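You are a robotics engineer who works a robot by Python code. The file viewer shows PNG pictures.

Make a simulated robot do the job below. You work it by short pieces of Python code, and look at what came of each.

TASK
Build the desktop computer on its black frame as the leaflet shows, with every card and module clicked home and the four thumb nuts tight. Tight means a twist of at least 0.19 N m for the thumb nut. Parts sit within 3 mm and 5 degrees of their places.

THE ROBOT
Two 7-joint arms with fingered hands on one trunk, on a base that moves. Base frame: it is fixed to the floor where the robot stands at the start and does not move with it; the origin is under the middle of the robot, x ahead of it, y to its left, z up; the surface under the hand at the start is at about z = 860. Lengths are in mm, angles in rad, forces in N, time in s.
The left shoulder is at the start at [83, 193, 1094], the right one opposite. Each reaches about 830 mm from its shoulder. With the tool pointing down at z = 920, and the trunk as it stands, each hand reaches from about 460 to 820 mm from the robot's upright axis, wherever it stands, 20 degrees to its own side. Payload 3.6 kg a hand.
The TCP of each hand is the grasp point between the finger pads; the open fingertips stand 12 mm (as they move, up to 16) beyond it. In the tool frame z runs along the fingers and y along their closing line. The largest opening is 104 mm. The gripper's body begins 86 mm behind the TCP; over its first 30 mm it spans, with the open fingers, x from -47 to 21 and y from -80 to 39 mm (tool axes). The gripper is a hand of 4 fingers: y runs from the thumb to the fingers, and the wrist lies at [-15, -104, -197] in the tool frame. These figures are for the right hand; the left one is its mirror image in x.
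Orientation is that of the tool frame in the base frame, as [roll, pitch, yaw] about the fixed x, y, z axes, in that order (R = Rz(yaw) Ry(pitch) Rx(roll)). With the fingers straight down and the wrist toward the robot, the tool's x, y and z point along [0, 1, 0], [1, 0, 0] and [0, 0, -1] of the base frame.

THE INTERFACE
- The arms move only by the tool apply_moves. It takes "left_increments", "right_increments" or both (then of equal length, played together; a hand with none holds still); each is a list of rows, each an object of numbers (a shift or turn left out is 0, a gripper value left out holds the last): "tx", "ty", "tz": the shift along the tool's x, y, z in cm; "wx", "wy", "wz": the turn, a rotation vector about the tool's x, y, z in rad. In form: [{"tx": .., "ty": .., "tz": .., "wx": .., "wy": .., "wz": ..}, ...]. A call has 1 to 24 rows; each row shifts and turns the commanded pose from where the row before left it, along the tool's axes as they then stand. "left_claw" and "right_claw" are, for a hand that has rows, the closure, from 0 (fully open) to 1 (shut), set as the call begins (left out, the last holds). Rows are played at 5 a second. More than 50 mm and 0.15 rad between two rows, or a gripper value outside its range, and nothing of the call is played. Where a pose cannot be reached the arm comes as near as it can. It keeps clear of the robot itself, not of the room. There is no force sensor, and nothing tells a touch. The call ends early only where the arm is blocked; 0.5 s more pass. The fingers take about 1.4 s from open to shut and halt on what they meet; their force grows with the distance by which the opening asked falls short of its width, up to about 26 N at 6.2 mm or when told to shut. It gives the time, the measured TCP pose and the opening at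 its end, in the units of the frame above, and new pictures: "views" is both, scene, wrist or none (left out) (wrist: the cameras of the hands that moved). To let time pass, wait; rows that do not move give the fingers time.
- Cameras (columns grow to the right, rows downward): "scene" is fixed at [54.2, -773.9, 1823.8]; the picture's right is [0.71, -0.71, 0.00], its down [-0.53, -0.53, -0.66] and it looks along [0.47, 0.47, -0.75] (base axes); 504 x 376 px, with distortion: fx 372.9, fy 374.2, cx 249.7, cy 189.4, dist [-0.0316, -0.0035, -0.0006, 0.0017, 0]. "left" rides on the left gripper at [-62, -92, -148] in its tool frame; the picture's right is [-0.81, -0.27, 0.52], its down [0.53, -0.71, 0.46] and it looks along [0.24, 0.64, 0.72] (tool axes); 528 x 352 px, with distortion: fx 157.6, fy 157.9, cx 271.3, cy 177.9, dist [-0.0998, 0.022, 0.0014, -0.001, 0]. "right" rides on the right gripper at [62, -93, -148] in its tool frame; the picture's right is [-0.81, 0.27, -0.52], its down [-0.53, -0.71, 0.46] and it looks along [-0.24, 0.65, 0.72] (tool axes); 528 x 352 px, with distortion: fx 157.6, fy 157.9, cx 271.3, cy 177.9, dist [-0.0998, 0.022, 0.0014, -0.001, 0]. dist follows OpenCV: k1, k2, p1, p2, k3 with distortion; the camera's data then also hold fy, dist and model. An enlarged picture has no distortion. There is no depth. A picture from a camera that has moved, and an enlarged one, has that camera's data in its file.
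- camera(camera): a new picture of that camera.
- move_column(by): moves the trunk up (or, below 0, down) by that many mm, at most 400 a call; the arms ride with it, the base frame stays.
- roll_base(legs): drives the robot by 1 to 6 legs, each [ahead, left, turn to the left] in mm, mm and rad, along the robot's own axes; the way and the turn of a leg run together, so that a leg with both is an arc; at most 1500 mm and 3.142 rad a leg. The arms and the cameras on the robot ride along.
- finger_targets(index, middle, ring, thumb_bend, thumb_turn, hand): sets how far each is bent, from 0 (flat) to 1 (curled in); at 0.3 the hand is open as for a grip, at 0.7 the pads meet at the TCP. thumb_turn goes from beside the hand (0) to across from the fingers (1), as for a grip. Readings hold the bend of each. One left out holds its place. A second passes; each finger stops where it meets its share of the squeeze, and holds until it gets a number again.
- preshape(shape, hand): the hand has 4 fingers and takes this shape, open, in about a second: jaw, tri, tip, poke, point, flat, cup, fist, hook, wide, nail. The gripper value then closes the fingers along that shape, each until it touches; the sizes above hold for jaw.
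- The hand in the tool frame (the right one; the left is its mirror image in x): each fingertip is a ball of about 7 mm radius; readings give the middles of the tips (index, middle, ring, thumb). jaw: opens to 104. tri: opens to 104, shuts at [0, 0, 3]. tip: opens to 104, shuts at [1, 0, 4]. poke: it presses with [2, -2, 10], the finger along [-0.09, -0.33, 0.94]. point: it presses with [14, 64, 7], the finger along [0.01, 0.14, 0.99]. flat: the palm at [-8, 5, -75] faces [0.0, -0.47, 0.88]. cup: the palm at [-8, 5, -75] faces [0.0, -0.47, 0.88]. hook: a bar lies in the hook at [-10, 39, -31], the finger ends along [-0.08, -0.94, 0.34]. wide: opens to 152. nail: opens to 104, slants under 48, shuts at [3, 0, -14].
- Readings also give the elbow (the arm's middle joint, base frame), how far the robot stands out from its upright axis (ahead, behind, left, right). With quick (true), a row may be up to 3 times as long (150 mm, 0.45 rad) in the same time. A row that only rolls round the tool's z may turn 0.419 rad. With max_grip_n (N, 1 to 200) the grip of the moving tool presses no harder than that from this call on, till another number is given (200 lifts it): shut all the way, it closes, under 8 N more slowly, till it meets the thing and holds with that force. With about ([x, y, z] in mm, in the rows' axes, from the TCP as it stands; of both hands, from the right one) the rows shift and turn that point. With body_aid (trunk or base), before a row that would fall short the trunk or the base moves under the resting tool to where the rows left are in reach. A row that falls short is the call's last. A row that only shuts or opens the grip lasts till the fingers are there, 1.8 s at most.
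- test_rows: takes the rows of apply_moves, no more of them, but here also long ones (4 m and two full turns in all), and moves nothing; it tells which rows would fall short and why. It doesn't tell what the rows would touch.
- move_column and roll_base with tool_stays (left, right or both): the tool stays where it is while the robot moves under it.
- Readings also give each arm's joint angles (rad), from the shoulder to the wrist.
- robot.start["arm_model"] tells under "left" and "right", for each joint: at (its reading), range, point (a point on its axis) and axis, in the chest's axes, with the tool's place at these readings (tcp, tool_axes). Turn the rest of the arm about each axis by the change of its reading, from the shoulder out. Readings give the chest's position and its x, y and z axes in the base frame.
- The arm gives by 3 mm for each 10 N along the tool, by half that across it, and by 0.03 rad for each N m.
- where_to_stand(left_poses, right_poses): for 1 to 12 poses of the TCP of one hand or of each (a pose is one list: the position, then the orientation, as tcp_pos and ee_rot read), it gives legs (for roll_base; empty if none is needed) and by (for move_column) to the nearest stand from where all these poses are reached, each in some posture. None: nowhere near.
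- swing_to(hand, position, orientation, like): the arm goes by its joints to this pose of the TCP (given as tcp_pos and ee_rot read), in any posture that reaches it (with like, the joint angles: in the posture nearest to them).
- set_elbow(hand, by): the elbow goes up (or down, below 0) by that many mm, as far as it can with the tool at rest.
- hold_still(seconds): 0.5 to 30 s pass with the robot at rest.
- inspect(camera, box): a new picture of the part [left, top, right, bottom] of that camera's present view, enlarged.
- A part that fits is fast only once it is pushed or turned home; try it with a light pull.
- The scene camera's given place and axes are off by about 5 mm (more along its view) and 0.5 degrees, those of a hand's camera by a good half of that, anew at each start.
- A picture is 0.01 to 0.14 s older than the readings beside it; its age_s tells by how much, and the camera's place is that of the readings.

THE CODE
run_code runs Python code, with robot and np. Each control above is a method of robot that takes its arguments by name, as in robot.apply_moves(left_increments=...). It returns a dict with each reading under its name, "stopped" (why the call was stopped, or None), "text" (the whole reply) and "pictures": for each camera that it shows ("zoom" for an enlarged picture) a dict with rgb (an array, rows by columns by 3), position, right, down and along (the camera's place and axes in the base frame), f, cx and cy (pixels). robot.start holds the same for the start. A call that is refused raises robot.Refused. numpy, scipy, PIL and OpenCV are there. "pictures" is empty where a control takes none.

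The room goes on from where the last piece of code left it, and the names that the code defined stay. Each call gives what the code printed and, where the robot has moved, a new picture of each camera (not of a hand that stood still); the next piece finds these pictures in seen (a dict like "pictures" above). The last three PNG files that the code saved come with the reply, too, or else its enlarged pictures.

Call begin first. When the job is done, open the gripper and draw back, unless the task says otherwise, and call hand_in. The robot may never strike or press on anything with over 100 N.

Request:
begin()

```text
The code runs in /workdir/runs/start0.
clock: 0.0
left_tcp_pos: [573.4, 102.1, 1151.7]
left_ee_rot: [-3.141, -0.002, 1.57]
left_width: 103.7
left_shape: jaw
left_bend: [0.3, 0.3, 0.3, 0.3, 0.97]
left_fingertips: [[-6.5, 58.9, 3.6], [11.3, 59.3, 3.8], [28.0, 60.0, -0.1], [-0.7, -58.9, 1.9]]
left_joint angles: [2.246, 0.407, -0.82, 1.555, 1.007, -2.011, 0.826]
left_elbow: [371.0, 296.6, 1140.4]
right_tcp_pos: [386.6, -261.3, 1153.2]
right_ee_rot: [-3.141, 0.0, 1.572]
right_width: 103.7
right_shape: jaw
right_bend: [0.3, 0.3, 0.3, 0.3, 0.97]
right_fingertips: [[6.5, 58.4, 3.3], [-10.4, 58.5, 4.8], [-27.7, 59.4, -0.1], [-0.2, -59.4, 2.2]]
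right_joint angles: [2.37, 1.157, -0.763, 2.155, -1.478, 2.011, -2.19]
right_elbow: [219.5, -467.7, 1146.5]
trunk travel left (down, up): [-325.0, 211.0]
robot x, y, heading: [-3.0, -1.2, -0.001]
stands out: [649.0, 279.0, 374.0, 546.0]
chest position: [65.7, -0.7, 1104.3]
chest axes: [[0.8388, 0.0, -0.5444], [0.0, 1.0, 0.0], [0.5444, 0.0, 0.8388]]
at 0 s; pictures: scene, right, left
```

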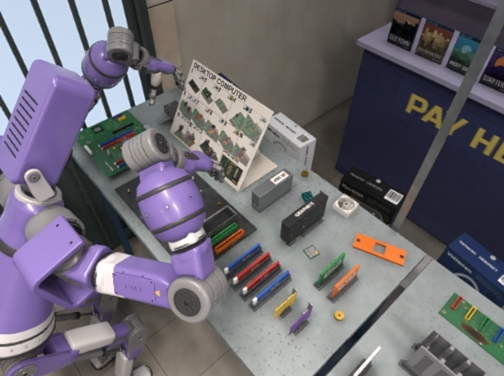

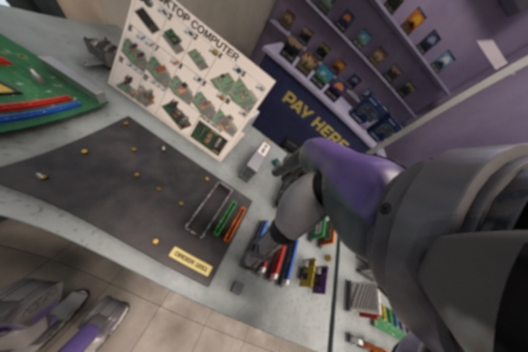

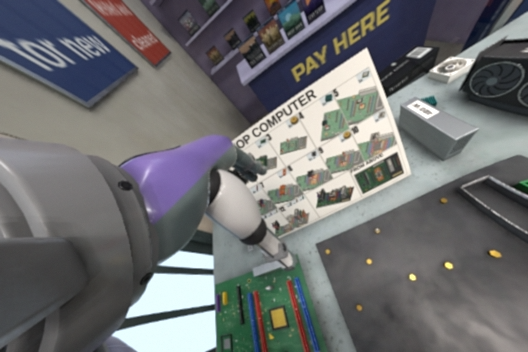

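```python
print(robot.start.keys())
import json
print(robot.start['arm_model'])
r=robot.inspect(camera='scene',box=[160,50,290,200])
print(r['text'])
r=robot.inspect(camera='scene',box=[200,160,420,345])
r=robot.inspect(camera='scene',box=[60,100,260,280])
```

```text
dict_keys(['stopped', 'text', 'clock', 'left_tcp_pos', 'left_ee_rot', 'left_width', 'left_shape', 'left_bend', 'left_fingertips', 'left_joint angles', 'left_elbow', 'right_tcp_pos', 'right_ee_rot', 'right_width', 'right_shape', 'right_bend', 'right_fingertips', 'right_joint angles', 'right_elbow', 'trunk travel left (down, up)', 'robot x, y, heading', 'stands out', 'chest position', 'chest axes', 'pictures', 'arm_model'])
{'left': {'at': [2.24641, 0.40701, -0.81978, 1.55456, 1.00705, -2.0101, 0.82537], 'range': [[-1.15192, 2.96706], [-0.40143, 2.56563], [-2.56563, 2.56563], [0.03491, 2.51327], [-2.86234, 2.86234], [-2.00713, 2.00713], [-3.00197, 3.00197]], 'point': [[20.0, 124.6, 0.0], [20.0, 192.6, 0.0], [87.1, 229.7, 53.7], [237.7, 296.5, 200.0], [241.3, 247.1, 283.0], [204.2, 117.0, 424.5], [255.9, 117.0, 405.7]], 'axis': [[0.0, -1.0, 0.0], [-0.6253, 0.0, 0.7804], [-0.7166, -0.3959, -0.5742], [0.6679, -0.6266, -0.4016], [0.1891, 0.6648, -0.7227], [-0.2516, -0.6786, -0.6901], [-0.9395, 0.0, 0.3425]], 'slides': [False, False, False, False, False, False, False], 'tcp': [399.2, 101.9, 315.9], 'tool_axes': [[-0.0002, 1.0, -0.0004], [0.839, 0.0004, 0.5442], [0.5442, -0.0002, -0.839]]}, 'right': {'at': [2.37016, 1.15646, -0.76201, 2.15601, -1.47829, 2.00992, -2.18952], 'range': [[-1.15192, 2.96706], [-0.40143, 2.56563], [-2.56563, 2.56563], [0.03491, 2.51327], [-2.86234, 2.86234], [-2.00713, 2.00713], [-3.00197, 3.00197]], 'point': [[20.0, -124.6, 0.0], [20.0, -192.6, 0.0], [46.3, -278.3, 27.0], [105.3, -470.1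, 118.0], [90.6, -419.9, 199.3], [47.5, -275.5, 324.3], [99.2, -275.6, 305.5]], 'axis': [[0.0, -1.0, 0.0], [0.7169, 0.0, -0.6972], [0.2807, -0.9154, 0.2886], [-0.9566, -0.2912, 0.0066], [-0.2201, 0.7373, 0.6387], [-0.2784, 0.5801, -0.7655], [0.9398, -0.0001, -0.3418]], 'slides': [False, False, False, False, False, False, False], 'tcp': [242.5, -260.6, 215.9], 'tool_axes': [[0.0001, 1.0, 0.0001], [0.8385, -0.0001, 0.5449], [0.5449, 0.0, -0.8385]]}}
2.50 times; it has an f, cx and cy of its own
at 0 s; pictures: 002_zoom.png, 003_zoom.png, 004_zoom.png
```

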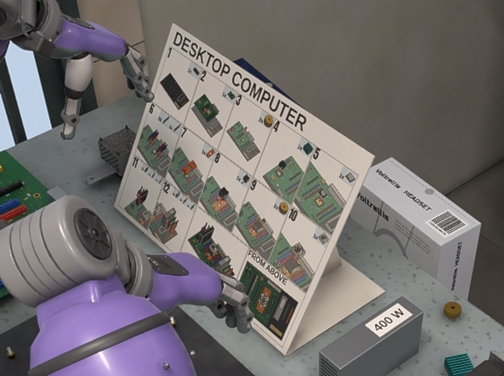

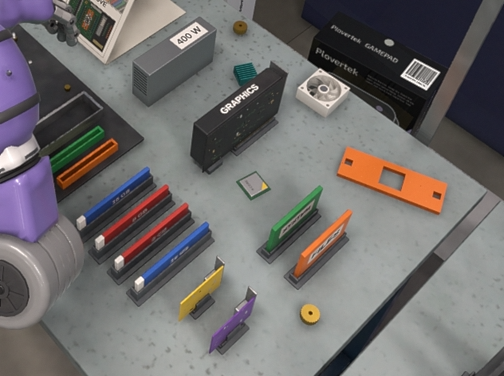

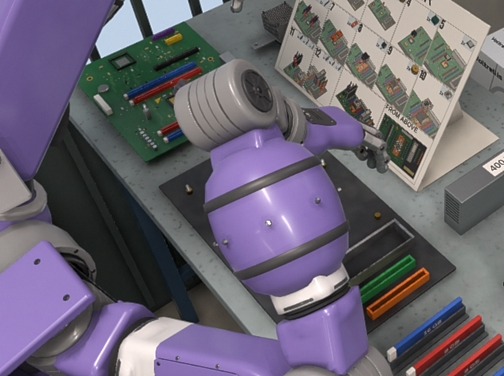

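```python
from PIL import Image
import cv2, os
print(os.getcwd(), os.listdir('.'))
def save(p,name,scale=1):
    a=p['rgb'] if isinstance(p,dict) else p
    im=Image.fromarray(np.asarray(a).astype(np.uint8))
    if scale!=1: im=im.resize((int(im.width*scale),int(im.height*scale)),Image.LANCZOS)
    im.save(name)
def zoom(cam,box,name=None,scale=2):
    r=robot.inspect(camera=cam,box=[float(b) for b in box])
    p=r['pictures']['zoom']
    if name: save(p,name,scale)
    return p
p=zoom('left',[230,40,420,240],'a.png')
print({k:v for k,v in p.items() if k!='rgb'}, p['rgb'].shape)
p=zoom('right',[105,0,285,165],'b.png')
p=zoom('scene',[180,60,264,123],'c.png')
```

```text
/workdir/runs/start0 ['now.json', '.link', '.new', '.mark', '.shown', 'printed.txt', 'pics']
{'position': array([ 479.8,   40. , 1300.1]), 'right': array([-0.2743, -0.8103, -0.5179]), 'down': array([-0.7137,  0.5324, -0.4551]), 'along': array([ 0.6445,  0.2448, -0.7244]), 'f': 248.6, 'cx': 165.9, 'cy': 246.8, 'age_s': 0.029} (354, 528, 3)
at 0 s; pictures: a.png, b.png, c.png
```

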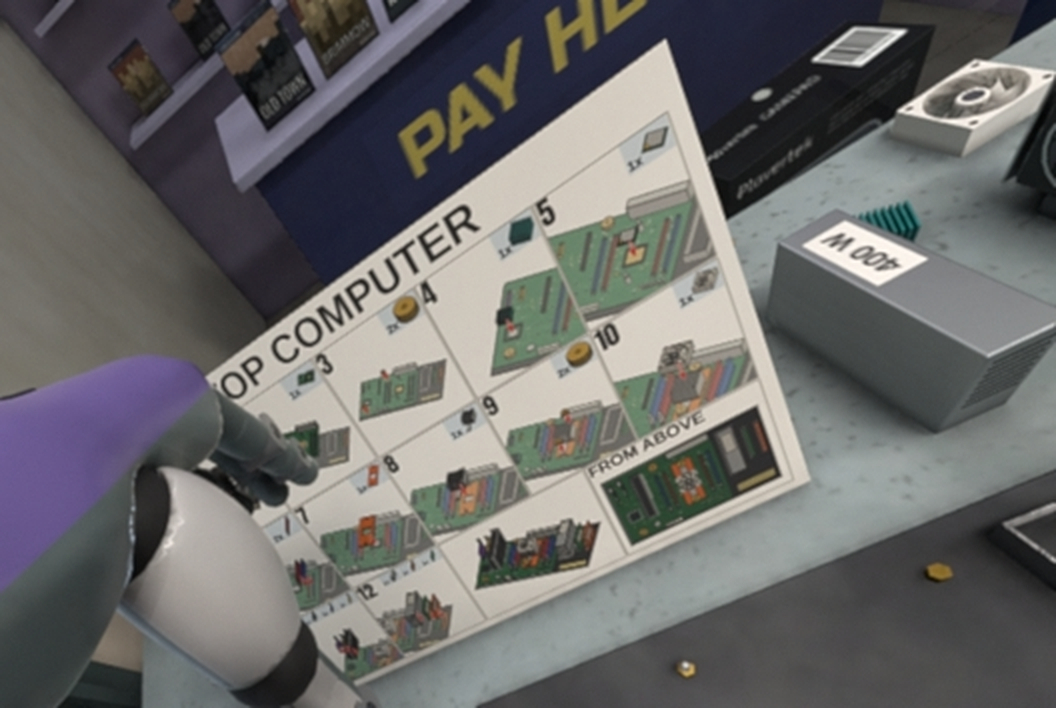

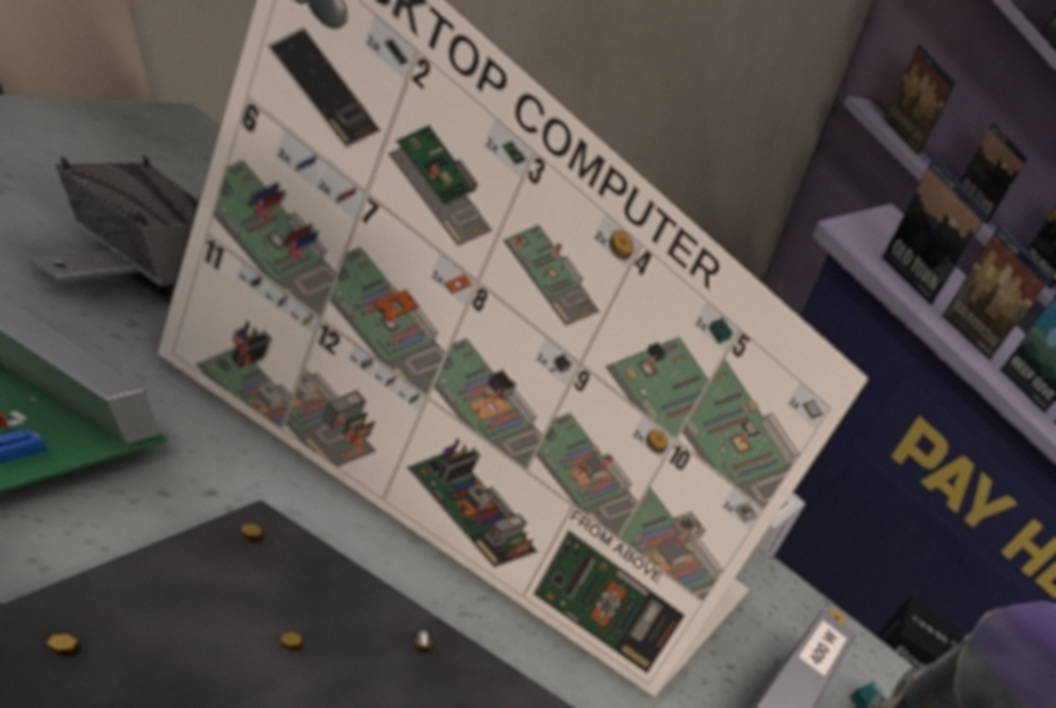

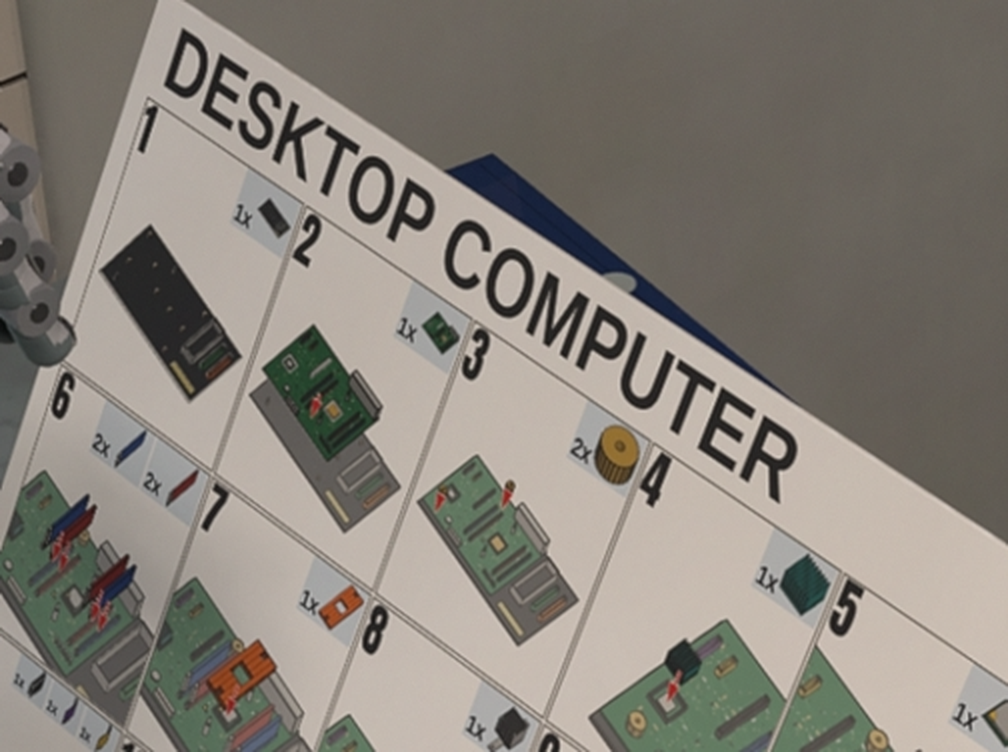

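```python
import time
lib=r'''
import numpy as np, cv2, time
from PIL import Image, ImageDraw
from scipy.spatial.transform import Rotation as Rot
np.set_printoptions(precision=3,suppress=True,linewidth=160)
A=lambda *a: np.array(a[0] if len(a)==1 else a,float)
def unit(v):
    v=A(v); return v/np.linalg.norm(v)
def save(p,name,scale=1):
    a=p['rgb'] if isinstance(p,dict) else p
    im=Image.fromarray(np.clip(np.asarray(a),0,255).astype(np.uint8))
    if scale!=1: im=im.resize((int(im.width*scale),int(im.height*scale)),Image.LANCZOS)
    im.save(name)
def zoom(cam,box,name=None,scale=2):
    r=robot.inspect(camera=cam,box=[float(b) for b in box])
    p=r['pictures']['zoom']
    if name: save(p,name,scale)
    return p
def camR(p): return np.stack([p['right'],p['down'],p['along']],1)
def proj(p,X):
    X=np.asarray(X,float); c=(X-p['position'])@camR(p)
    x=c[...,0]/c[...,2]; y=c[...,1]/c[...,2]
    if p.get('dist') is not None:
        k1,k2,p1,p2,k3=p['dist']; r2=x*x+y*y; g=1+k1*r2+k2*r2*r2+k3*r2**3
        x,y=x*g+2*p1*x*y+p2*(r2+2*x*x), y*g+p1*(r2+2*y*y)+2*p2*x*y
    return np.stack([p['f']*x+p['cx'],p.get('fy',p['f'])*y+p['cy']],-1)
def ray(p,uv):
    uv=np.asarray(uv,float)
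    x=(uv[...,0]-p['cx'])/p['f']; y=(uv[...,1]-p['cy'])/p.get('fy',p['f'])
    if p.get('dist') is not None:
        k1,k2,p1,p2,k3=p['dist']; x0,y0=x.copy(),y.copy()
        for i in range(40):
            r2=x*x+y*y; g=1+k1*r2+k2*r2*r2+k3*r2**3
            x,y=(x0-2*p1*x*y-p2*(r2+2*x*x))/g,(y0-p1*(r2+2*y*y)-2*p2*x*y)/g
    d=np.stack([x,y,np.ones_like(x)],-1)@camR(p).T
    return d/np.linalg.norm(d,axis=-1,keepdims=True)
def onz(p,uv,z):
    d=ray(p,uv); t=(z-p['position'][2])/d[...,2]
    return p['position']+d*np.asarray(t)[...,None]
def tri(*obs):
    M=np.zeros((3,3)); b=np.zeros(3)
    for p,uv in obs:
        d=ray(p,uv); P=np.eye(3)-np.outer(d,d); M+=P; b+=P@p['position']
    X=np.linalg.solve(M,b)
    e=[np.linalg.norm(np.cross(ray(p,uv),X-p['position'])) for p,uv in obs]
    return X,np.round(e,2)
'''
open('lib1.py','w').write(lib); exec(lib)
S=robot.start['pictures']
for k in S: print(k,{a:b for a,b in S[k].items() if a!='rgb'})
t=time.time(); p=zoom('left',[300,100,388,159]); print(time.time()-t,{a:b for a,b in p.items() if a!='rgb'},p['rgb'].shape)
print('TR',tri((S['scene'],(274,113)),(S['left'],(368,47)),(S['right'],(278,82))))
print('BR',tri((S['scene'],(238,192)),(S['left'],(411,175)),(S['right'],(220,161))))
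print('BL',tri((S['scene'],(170,133)),(S['right'],(108,82))))
print('TL',tri((S['scene'],(194,59)),(S['right'],(135,-10))))
```

```text
scene {'position': array([  54.2, -773.9, 1823.8]), 'right': array([ 0.707, -0.707,  0.   ]), 'down': array([-0.528, -0.528, -0.665]), 'along': array([ 0.47 ,  0.47 , -0.747]), 'f': 372.9, 'cx': 249.7, 'cy': 189.4, 'fy': 374.2, 'dist': array([-0.032, -0.004, -0.001,  0.002,  0.   ]), 'model': 'radial', 'age_s': 0.035}
right {'position': array([ 294. , -199. , 1302.5]), 'right': array([ 0.273, -0.811,  0.517]), 'down': array([-0.714, -0.531, -0.456]), 'along': array([ 0.644, -0.244, -0.724]), 'f': 157.6, 'cx': 271.3, 'cy': 177.9, 'fy': 157.9, 'dist': array([-0.1  ,  0.022,  0.001, -0.001,  0.   ]), 'model': 'radial', 'age_s': 0.045}
left {'position': array([ 479.8,   40. , 1300.1]), 'right': array([-0.274, -0.81 , -0.518]), 'down': array([-0.714,  0.532, -0.455]), 'along': array([ 0.644,  0.245, -0.724]), 'f': 157.6, 'cx': 271.3, 'cy': 177.9, 'fy': 157.9, 'dist': array([-0.1  ,  0.022,  0.001, -0.001,  0.   ]), 'model': 'radial', 'age_s': 0.029}
0.9783787727355957 {'position': array([ 479.8,   40. , 1300.1]), 'right': array([-0.274, -0.81 , -0.518]), 'down': array([-0.714,  0.532, -0.455]), 'along': array([ 0.644,  0.245, -0.724]), 'f': 851.1, 'cx': -155.8, 'cy': 456.3, 'age_s': 0.029} (354, 528, 3)
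TR (array([ 767.557, -170.095, 1127.33 ]), array([3.61, 3.81, 5.43]))
BR (array([ 619.442, -154.813,  868.443]), array([2.27, 1.89, 2.99]))
BL (array([626.207, 233.704, 892.395]), array([2.24, 2.24]))
TL (array([ 891.356,  373.911, 1034.725]), array([12.65, 12.65]))
at 0 s; pictures: 008_zoom.png
```

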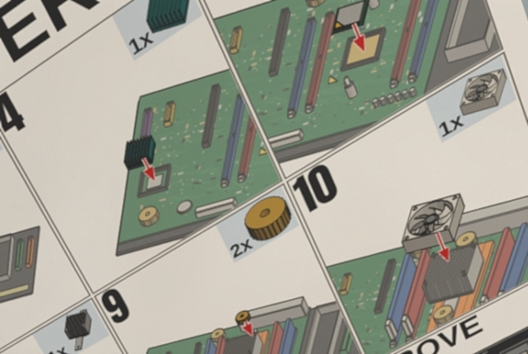

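```python
lib=r'''
ST={}
def upd(r):
    for k,v in r.items():
        if k not in('pictures','text'): ST[k]=v
    return r
def Rm(rpy): return Rot.from_euler('xyz',rpy).as_matrix()
def rpy(R): return Rot.from_matrix(R).as_euler('xyz')
def RV(v): return Rot.from_rotvec(A(v)).as_matrix()
def rv(R): return Rot.from_matrix(R).as_rotvec()
def Rz(a): return RV([0,0,np.radians(a)])
def Ry(a): return RV([0,np.radians(a),0])
def Rx(a): return RV([np.radians(a),0,0])
R0=np.array([[0,1,0],[1,0,0],[0,0,-1.]])
def pose(h): return A(ST[h+'_tcp_pos']),Rm(ST[h+'_ee_rot'])
CMD={}
def sync(h=None):
    for k in ([h] if h else ['left','right']): CMD[k]=pose(k)
def mkrows(p0,Ra,p1,Rb,step=30,astep=0.12,n=None):
    w=rv(Ra.T@Rb); d=p1-p0
    if n is None: n=max(1,int(np.ceil(max(np.linalg.norm(d)/step,np.linalg.norm(w)/astep)-1e-6)))
    rows=[]; R=Ra
    for i in range(n):
        t=R.T@d/n/10; ww=w/n
        rows.append(dict(tx=float(t[0]),ty=float(t[1]),tz=float(t[2]),wx=float(ww[0]),wy=float(ww[1]),wz=float(ww[2])))
        R=R@RV(ww)
    return rows
def integ(p,R,rows):
    for r in rows:
        p=p+R@A(r.get('tx',0),r.get('ty',0),r.get('tz',0))*10; R=R@RV([r.get('wx',0),r.get('wy',0),r.get('wz',0)])
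    return p,R
def err(h):
    p,R=pose(h); return p-CMD[h][0], np.degrees(rv(R@CMD[h][1].T))
def rep(h):
    p,R=pose(h); e=err(h)
    print(h[0],'t%.0f'%ST['clock'],'p',np.round(p,1),'err',np.round(e[0],1),np.round(e[1],1),'w',ST[h+'_width'],'q',np.round(ST[h+'_joint angles'],2), ('STOP '+str(ST['stopped'])) if ST.get('stopped') else '')
def play(h,rows,claw=None,quiet=False,**kw):
    for i in range(0,len(rows),24):
        a={h+'_increments':rows[i:i+24]}
        if claw is not None: a[h+'_claw']=claw
        r=upd(robot.apply_moves(**a,**kw))
        if r['stopped']:
            print('STOPPED',r['stopped']); print(r['text'][:600]); sync(h); break
        CMD[h]=integ(*CMD[h],rows[i:i+24])
    if not quiet: rep(h)
    return r
def go(h,p=None,R=None,step=30,astep=0.12,claw=None,n=None,quiet=False,**kw):
    p0,Ra=CMD[h]
    p=p0 if p is None else A(p); R=Ra if R is None else R
    return play(h,mkrows(p0,Ra,p,R,step,astep,n),claw,quiet,**kw)
def rel(h,d,**kw): return go(h,CMD[h][0]+A(d),**kw)
def test(h,p,R=None):
    p0,Ra=CMD[h]; R=Ra if R is None else R
    rows=mkrows(p0,Ra,A(p),R,n=12)
    r=robot.test_rows(**{h+'_increments':rows}); print(r['text']); return r
CAMP={'left':A(-62,-92,-148),'right':A(62,-93,-148)}
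def planeimg(cam,O,U,V,W,H,res,name=None,mag=None,base=None,maxn=16):
    """picture of the plane O+u*U+v*V (u 0..W right, v 0..H down), res mm per px, from a mosaic of enlargements"""
    if base is None: base=robot.camera(camera=cam)['pictures'][cam]
    O,U,V=A(O),A(U),A(V)
    w,h=int(W/res),int(H/res)
    u,v=np.meshgrid((np.arange(w)+.5)*res,(np.arange(h)+.5)*res)
    X=O+u[...,None]*U+v[...,None]*V
    uv=proj(base,X); Hh,Ww=base['rgb'].shape[:2]
    c=(X-base['position'])@camR(base)
    ok=(uv[...,0]>=0)&(uv[...,0]<Ww)&(uv[...,1]>=0)&(uv[...,1]<Hh)&(c[...,2]>0)&(np.hypot(c[...,0],c[...,1])<2.3*c[...,2])
    out=np.zeros((h,w,3),np.uint8); done=~ok
    if mag is None:
        s=np.median(np.maximum(np.linalg.norm(np.diff(uv,axis=0),axis=-1)[:,:-1],np.linalg.norm(np.diff(uv,axis=1),axis=-1)[:-1])[ok[:-1,:-1]])
        mag=min(6,max(1.2,1/s))
    bw,bh=Ww/mag*0.85,Hh/mag*0.85
    lo=uv[ok].min(0); hi=uv[ok].max(0)
    nx,ny=int(np.ceil((hi[0]-lo[0])/bw)),int(np.ceil((hi[1]-lo[1])/bh))
    bw,bh=(hi[0]-lo[0])/nx,(hi[1]-lo[1])/ny; k=0
    for j in range(ny):
        for i in range(nx):
            b=[lo[0]+i*bw,lo[1]+j*bh,lo[0]+(i+1)*bw,lo[1]+(j+1)*bh]
            m=(~done)&(uv[...,0]>=b[0]-1)&(uv[...,0]<=b[2]+1)&(uv[...,1]>=b[1]-1)&(uv[...,1]<=b[3]+1)
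            if m.sum()<20: continue
            l2=uv[m].min(0); h2=uv[m].max(0); cc=(l2+h2)/2; hw=np.maximum((h2-l2)/2+2,A(Ww,Hh)/14)
            b=[max(0,cc[0]-hw[0]),max(0,cc[1]-hw[1]),min(Ww,cc[0]+hw[0]),min(Hh,cc[1]+hw[1])]
            z=zoom(cam,b); k+=1
            q=proj(z,X).astype(np.float32); zh,zw=z['rgb'].shape[:2]
            mm=ok&(m|~done)&(q[...,0]>=0)&(q[...,0]<=zw-1)&(q[...,1]>=0)&(q[...,1]<=zh-1)
            im=cv2.remap(np.ascontiguousarray(z['rgb']).astype(np.uint8),q[...,0],q[...,1],cv2.INTER_CUBIC)
            out[mm]=im[mm]; done|=mm
    if name: save(out,name)
    return out
def top(cam,x0,x1,y0,y1,z,res,name=None,grid=50,gain=1,**kw):
    """view from above on plane z: picture up = +x, left = +y"""
    out=planeimg(cam,(x1,y1,z),(0,-1,0),(-1,0,0),y1-y0,x1-x0,res,**kw)
    if name: save(gridded(out,x0,x1,y0,y1,res,grid,gain),name)
    return out
def gridded(out,x0,x1,y0,y1,res,grid,gain=1):
    o=out if gain==1 else (255*(out/255.)**(1/gain)).astype(np.uint8)
    im=Image.fromarray(o); d=ImageDraw.Draw(im)
    if grid:
        xs=np.arange(np.ceil(x0/grid)*grid,x1+.01,grid); ys=np.arange(np.ceil(y0/grid)*grid,y1+.01,grid)
        for x in xs:
            d.text((2,(x1-x)/res-11),'%d'%x,fill=(255,255,0))
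            for y in ys:
                a,b=(y1-y)/res-.5,(x1-x)/res-.5; d.line([a-3,b,a+3,b],fill=(255,0,255)); d.line([a,b-3,a,b+3],fill=(255,0,255))
        for y in ys: d.text(((y1-y)/res+2,2),'%d'%y,fill=(255,255,0))
    return np.array(im)
'''
open('lib2.py','w').write(lib); exec(lib)
upd(robot.start); sync()
for h in ['left','right']:
    p,R=pose(h); c=S[h]; print(h,R.T@(c['position']-p)); print(R.T@camR(c))
CAMR={h:pose(h)[1].T@camR(S[h]) for h in ['left','right']}
print(test('left',[480,60,1150],Rx(0)@Ry(-25)@R0).keys())
```

```text
left [ -61.878  -93.639 -148.469]
[[-0.812  0.531  0.244]
 [-0.273 -0.714  0.645]
 [ 0.516  0.457  0.725]]
right [  62.411  -92.613 -149.245]
[[-0.812 -0.53  -0.245]
 [ 0.272 -0.714  0.645]
 [-0.517  0.457  0.724]]
every row is in reach
left fingertips at the last pose, as now bent (base frame): [[533.0, 54.0, 1173.0], [535.0, 71.0, 1172.0], [534.0, 88.0, 1176.0], [427.0, 60.0, 1124.0]]
dict_keys(['stopped', 'text', 'every row is in reach', 'left fingertips at the last pose, as now bent (base frame)', 'pictures'])
at 0 s; pictures: scene
```

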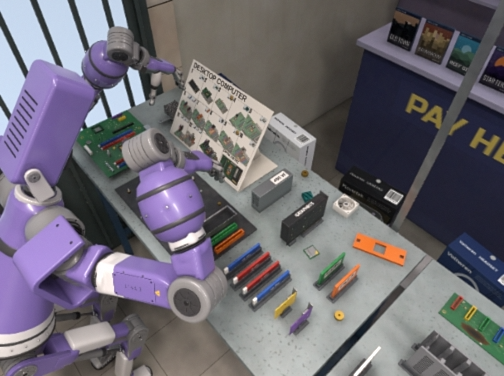

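```python
R=Rz(20)@Ry(-25)@R0
cam=A(430,40,1190)
p=cam-R@CAMP['left']; print(p)
n=unit([-0.87,0,0.49]); print('dist to leaflet',(p-A(620,0,865))@n, 'fingers',(p+R@A(0,70,10)-A(620,0,865))@n)
test('left',p,R)
r=go('left',p,R,views='wrist')
```

```text
[ 545.922  148.171 1094.747]
dist to leaflet 177.29014553220935 fingers 131.9564200650116
every row is in reach
left fingertips at the last pose, as now bent (base frame): [[598.0, 161.0, 1117.0], [593.0, 177.0, 1117.0], [587.0, 193.0, 1121.0], [496.0, 130.0, 1069.0]]
l t2 p [ 545.4  147.7 1094.8] err [-0.5 -0.5  0.1] [-0.2 -0.5  0.3] w 103.7 q [ 2.3   0.71 -1.26  2.18  0.76 -1.96  1.47]
at 2 s; pictures: scene, left
```

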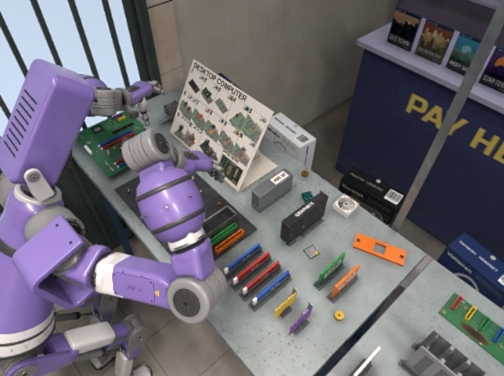

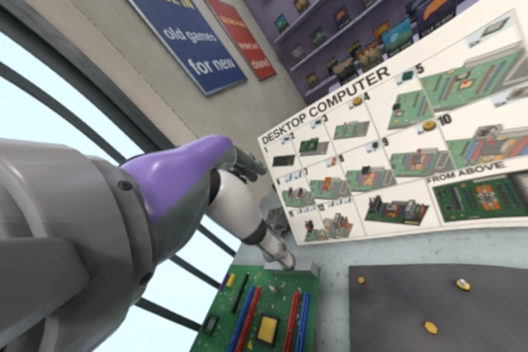

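```python
L=seen['left']
TL,e=tri((S['scene'],(194,59)),(L,(257,137)));print(TL,e)
BL,e=tri((S['right'],(108,82)),(L,(298,245)));print(BL,e)
TR=A(767.5,-170,1127.3);BR=A(619.4,-154.8,865)
U=unit(TR-TL+BR-BL);V=unit(BL-TL+BR-TR);print(U,V,np.linalg.norm(TR-TL),np.linalg.norm(BR-TR))
V=unit(V-U*(U@V))
lf=planeimg('left',TL-U*10-V*10,U,V,470,330,0.25,base=L,mag=5)
save(lf,'leaf.png');print(lf.shape)
```

```text
[ 791.159  249.792 1132.834] [0.29 0.29]
[655.714 270.912 853.812] [0.06 0.06]
[-0.071 -0.997  0.007] [-0.463  0.059 -0.884] 420.49484652600233 301.6056033962234
(1320, 1880, 3)
at 2 s; pictures: leaf.png
```

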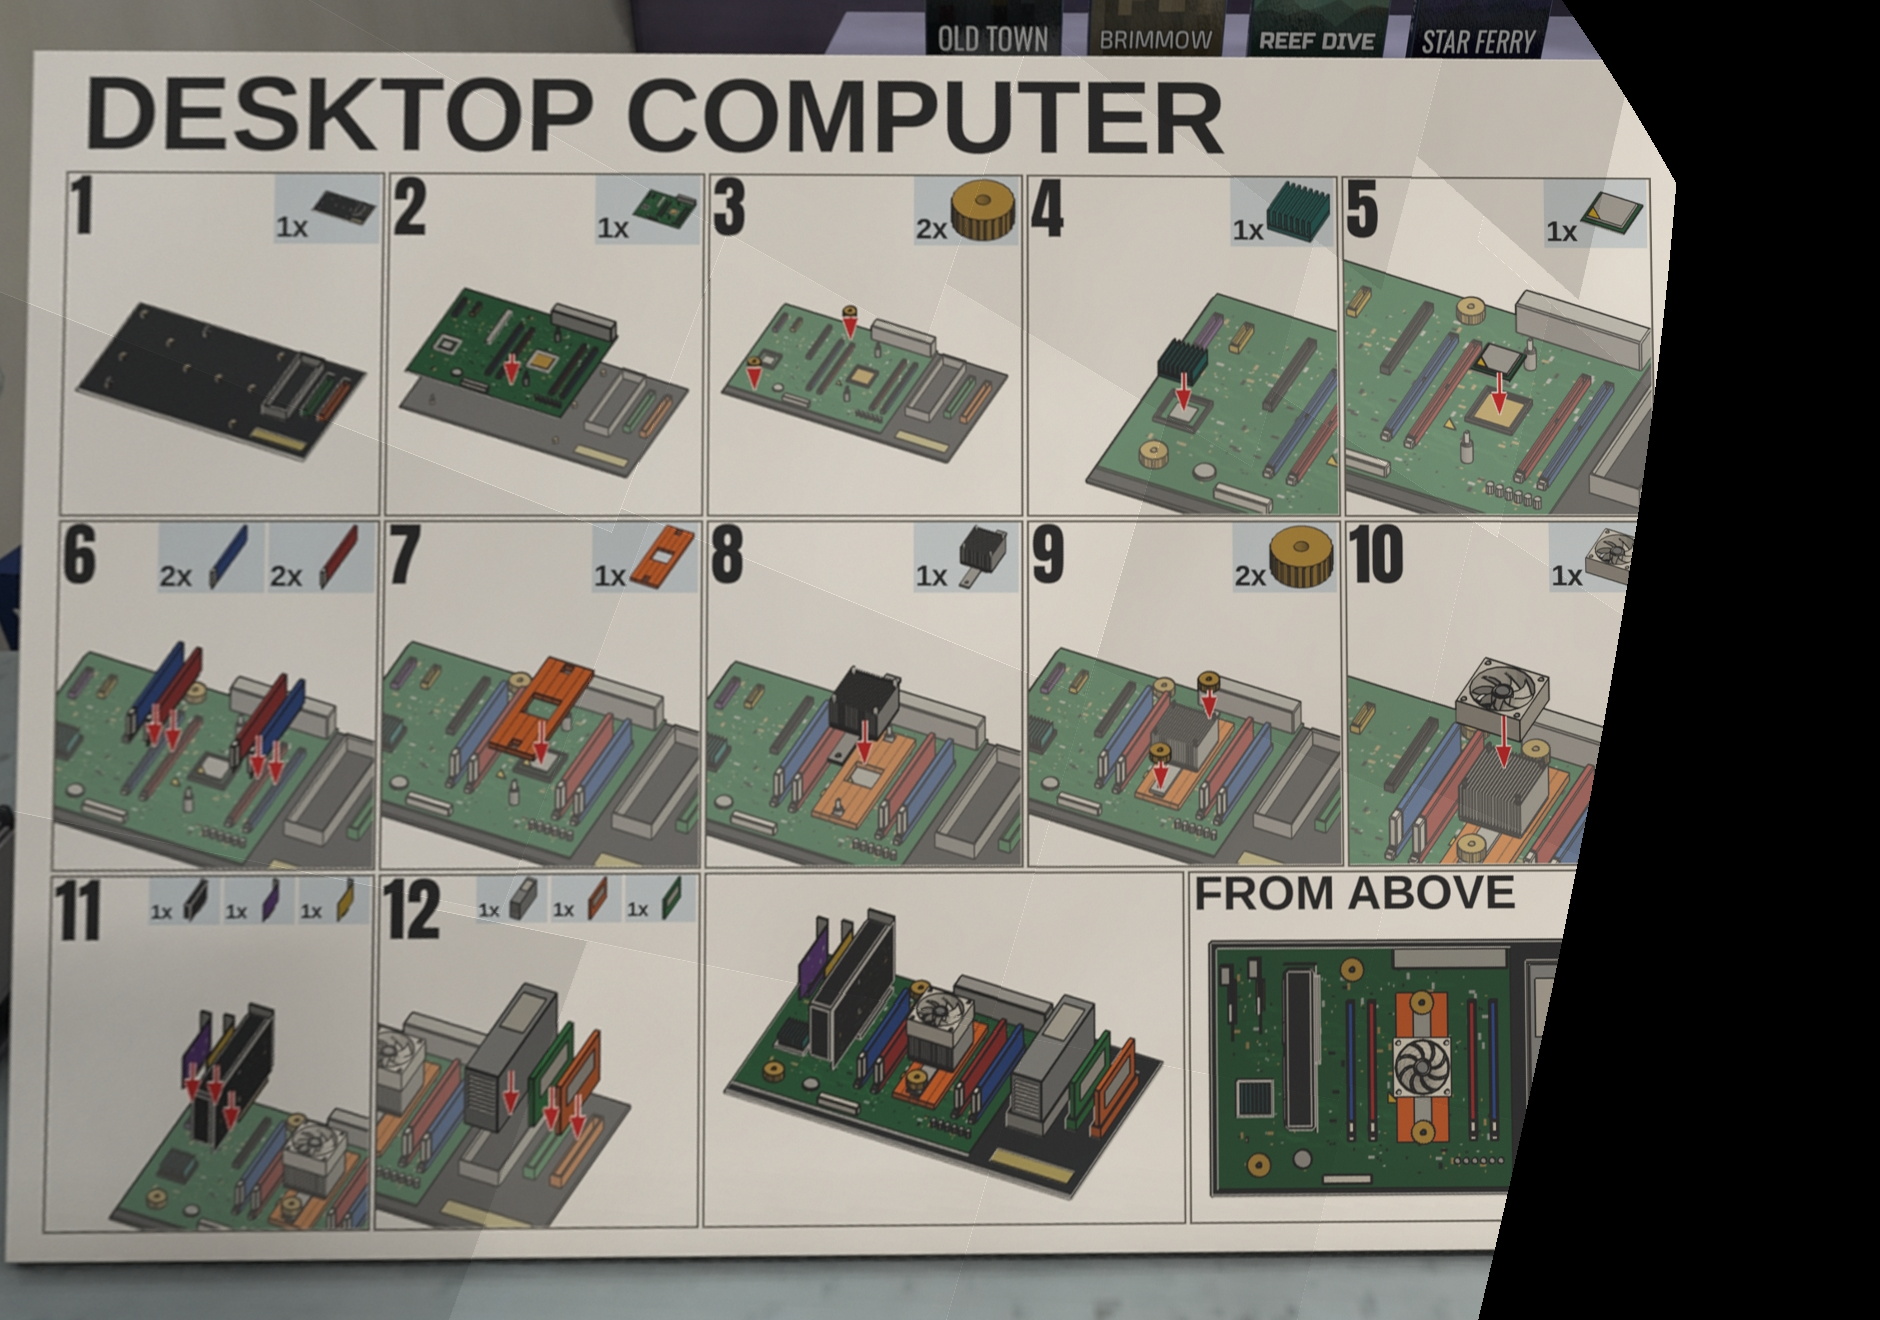

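```python
R=Rz(5)@Ry(-25)@R0
cam=A(450,0,1130)
p=cam-R@CAMP['left']; print(p)
n=unit(np.cross(V,U)); print(n,'dist to leaflet',(p-TL)@n, 'fingers',(p+R@A(0,70,10)-TL)@n)
r=go('left',p,R,views='wrist')
L2=r['pictures']['left']
lf2=planeimg('left',TL+U*150+V*195,U,V,275,110,0.15,base=L2,mag=6,name='leaf2.png')
lf3=planeimg('left',TL+U*230+V*25,U,V,195,190,0.15,base=L2,mag=6,name='leaf3.png')
```

```text
[ 589.969   74.483 1034.747]
[-0.882  0.066  0.466] dist to leaflet 120.20184449963656 fingers 70.69825890016956
l t3 p [ 589.4   73.7 1034. ] err [-0.6 -0.8 -0.7] [-0.1 -0.  -0. ] w 103.7 q [ 2.22  0.63 -1.42  2.07  0.64 -1.61  1.43]
at 3 s; pictures: scene, left, leaf2.png, leaf3.png
```

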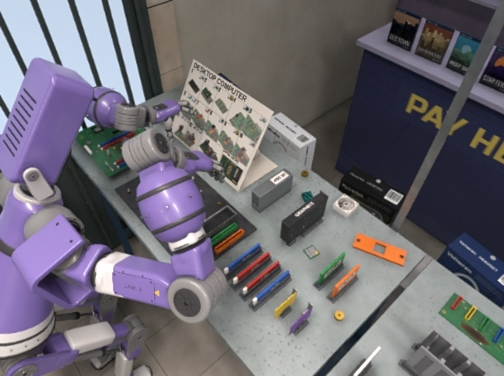

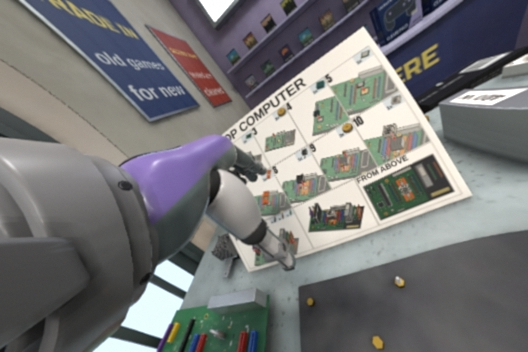

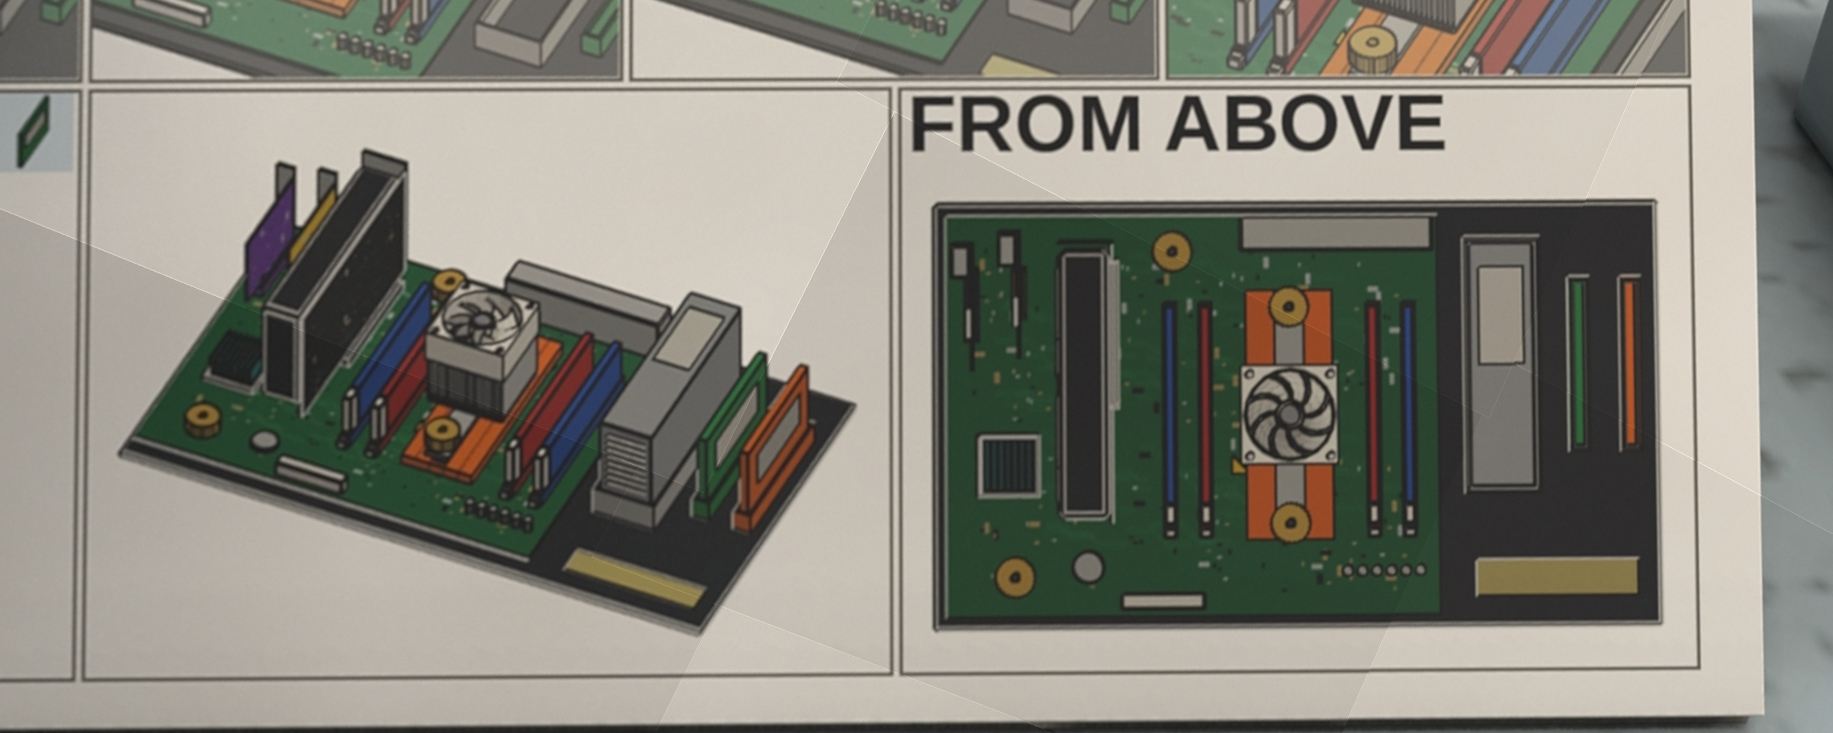

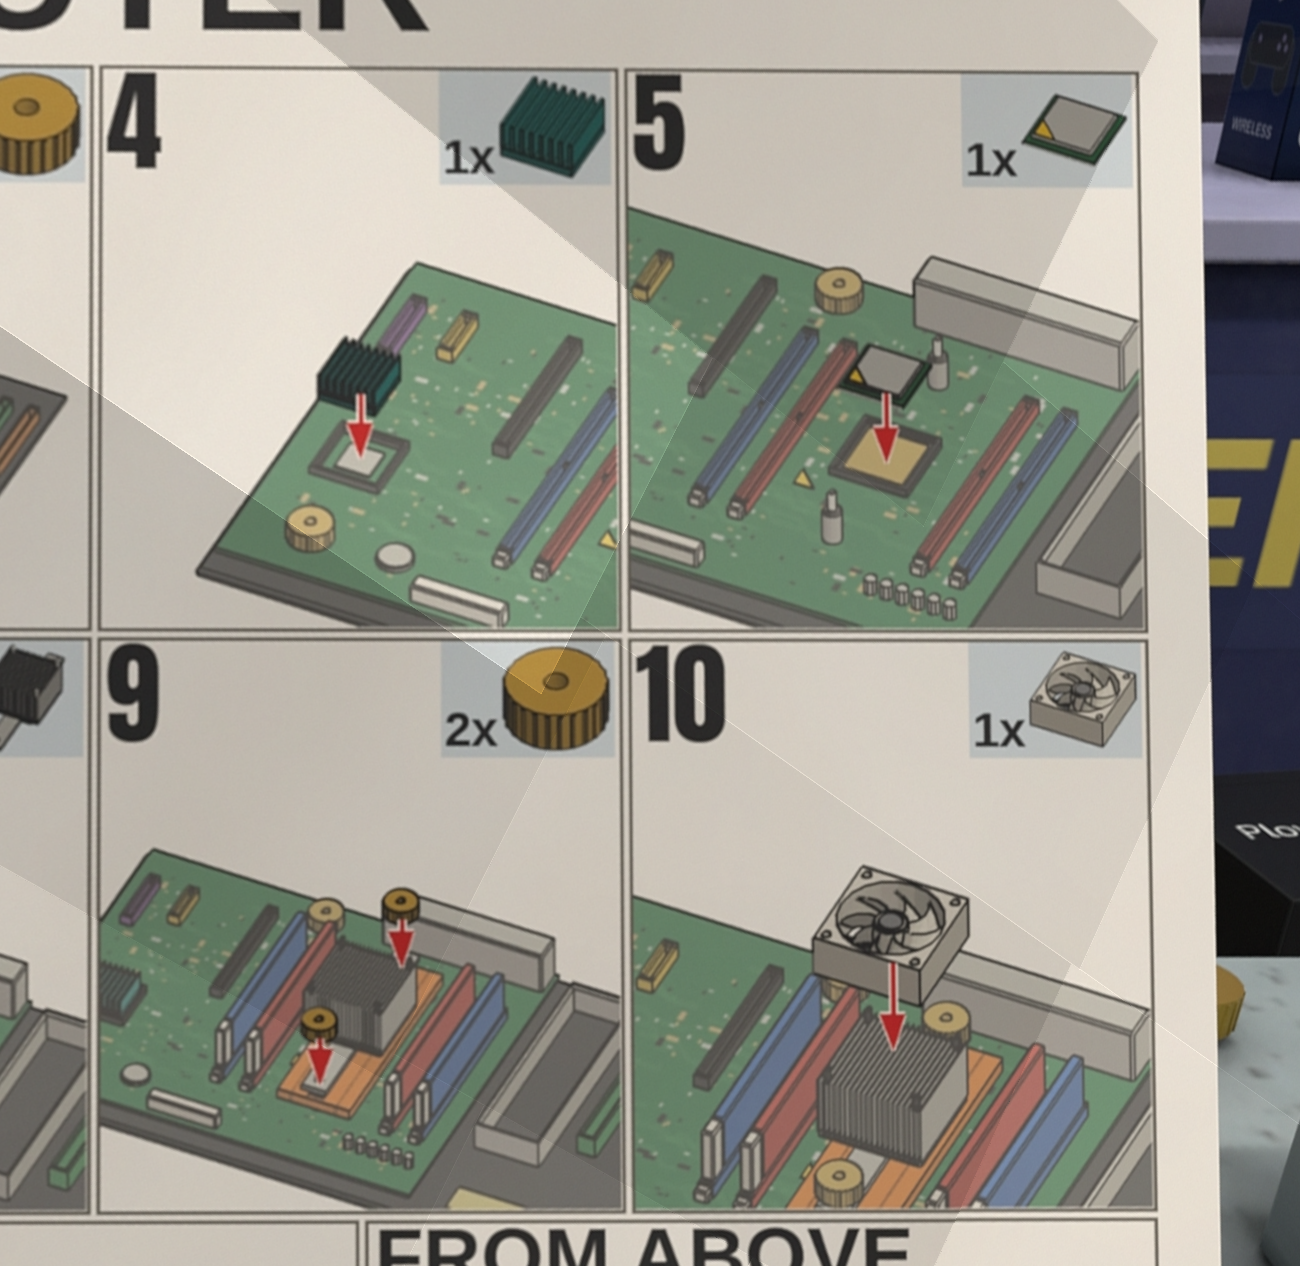

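```python
r=go('left',[500,200,1100],Ry(-10)@R0,views='wrist')
V1=r['pictures']['left']
o=top('left',280,680,-330,260,865,0.4,'frame.png',base=V1,gain=1.4)
test('left',[500,620,1100],Rz(20)@Ry(-10)@R0)
```

```text
l t4 p [ 500.1  201.  1098.3] err [ 0.1  1.  -1.7] [-0.2 -0.1 -0. ] w 103.7 q [ 2.37  1.06 -1.17  2.17  1.27 -1.62  1.04] 
every row is in reach
left fingertips at the last pose, as now bent (base frame): [[555.0, 634.0, 1107.0], [550.0, 650.0, 1106.0], [545.0, 666.0, 1110.0], [445.0, 600.0, 1088.0]]
at 4 s; pictures: scene, left, frame.png
```

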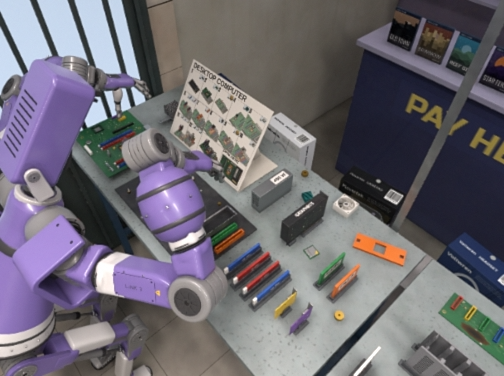

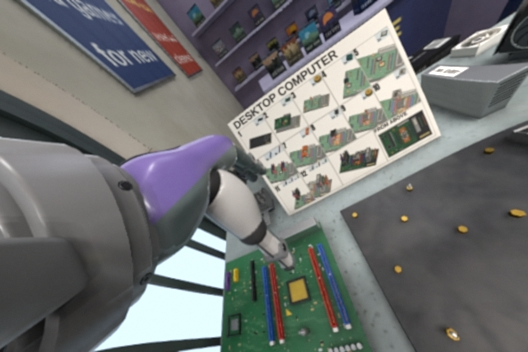

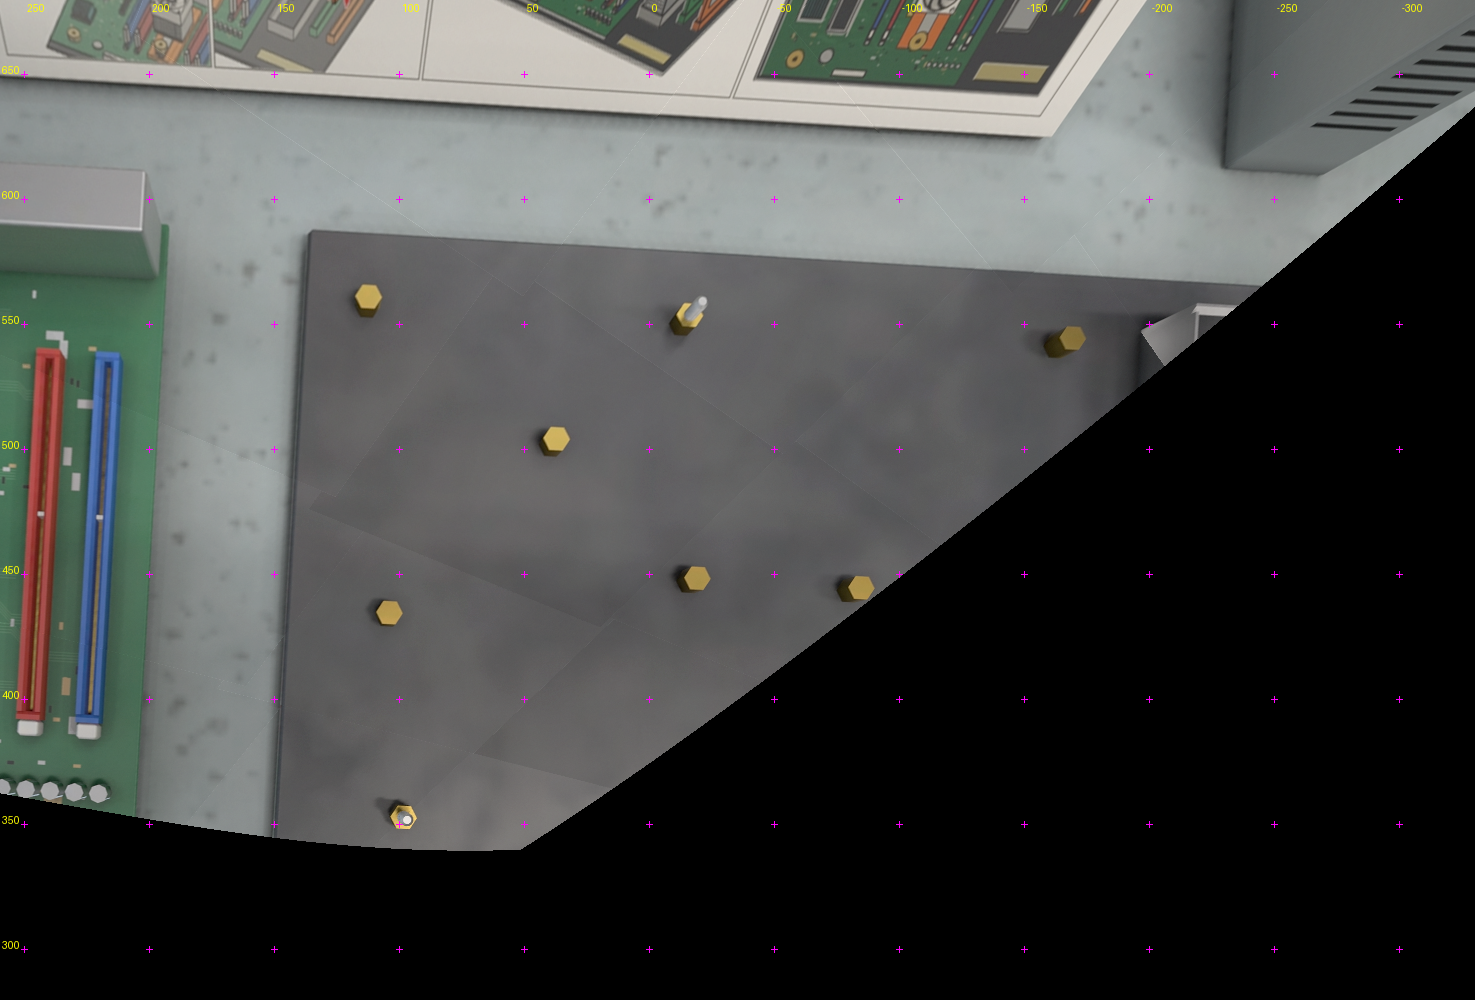

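```python
r=go('left',[430,520,1100],R0,views='wrist')
V2=r['pictures']['left']
o=top('left',280,900,130,700,865,0.45,'board.png',base=V2,gain=1.2)
```

```text
STOPPED stopped in row 11 (left hand): the arm was blocked; the commanded pose is now the measured one
clock: 7.1
left_tcp_pos: [437.3, 481.3, 1100.8]
left_ee_rot: [3.12, 0.005, 1.565]
left_width: 103.7
left_shape: jaw
left_bend: [0.3, 0.3, 0.3, 0.3, 0.97]
left_fingertips: [[-6.5, 58.9, 3.6], [11.3, 59.3, 3.8], [28.0, 60.0, -0.1], [-0.7, -58.9, 1.9]]
left_joint angles: [2.248, 1.585, -1.018, 1.703, 1.585, -1.562, 0.12]
left_elbow: [99.1, 503.3, 1114.4]
right_tcp_pos: [386.9, -262.1, 1153.2]
right_ee_rot: [-3.141, 0.0, 1.572]
right_width: 103.7
right_shape: jaw
right_bend: [0.3, 0.3, 0.3, 0.3, 0.97]
right_fingertips: [[6.5, 58.4, 3.3], [-10.4, 58.5, 4.8], [-27.7, 59.4, -0.1], [-0.2, -59.4, 2.2]]
l t7 p [ 437.3  481.3 1100.8] err [0. 0. 0.] [0. 0. 0.] w 103.7 q [ 2.25  1.58 -1.02  1.7   1.58 -1.56  0.12] STOP stopped in row 11 (left hand): the arm was blocked; the commanded pose is now the measured one
at 7 s; pictures: scene, left, board.png
```

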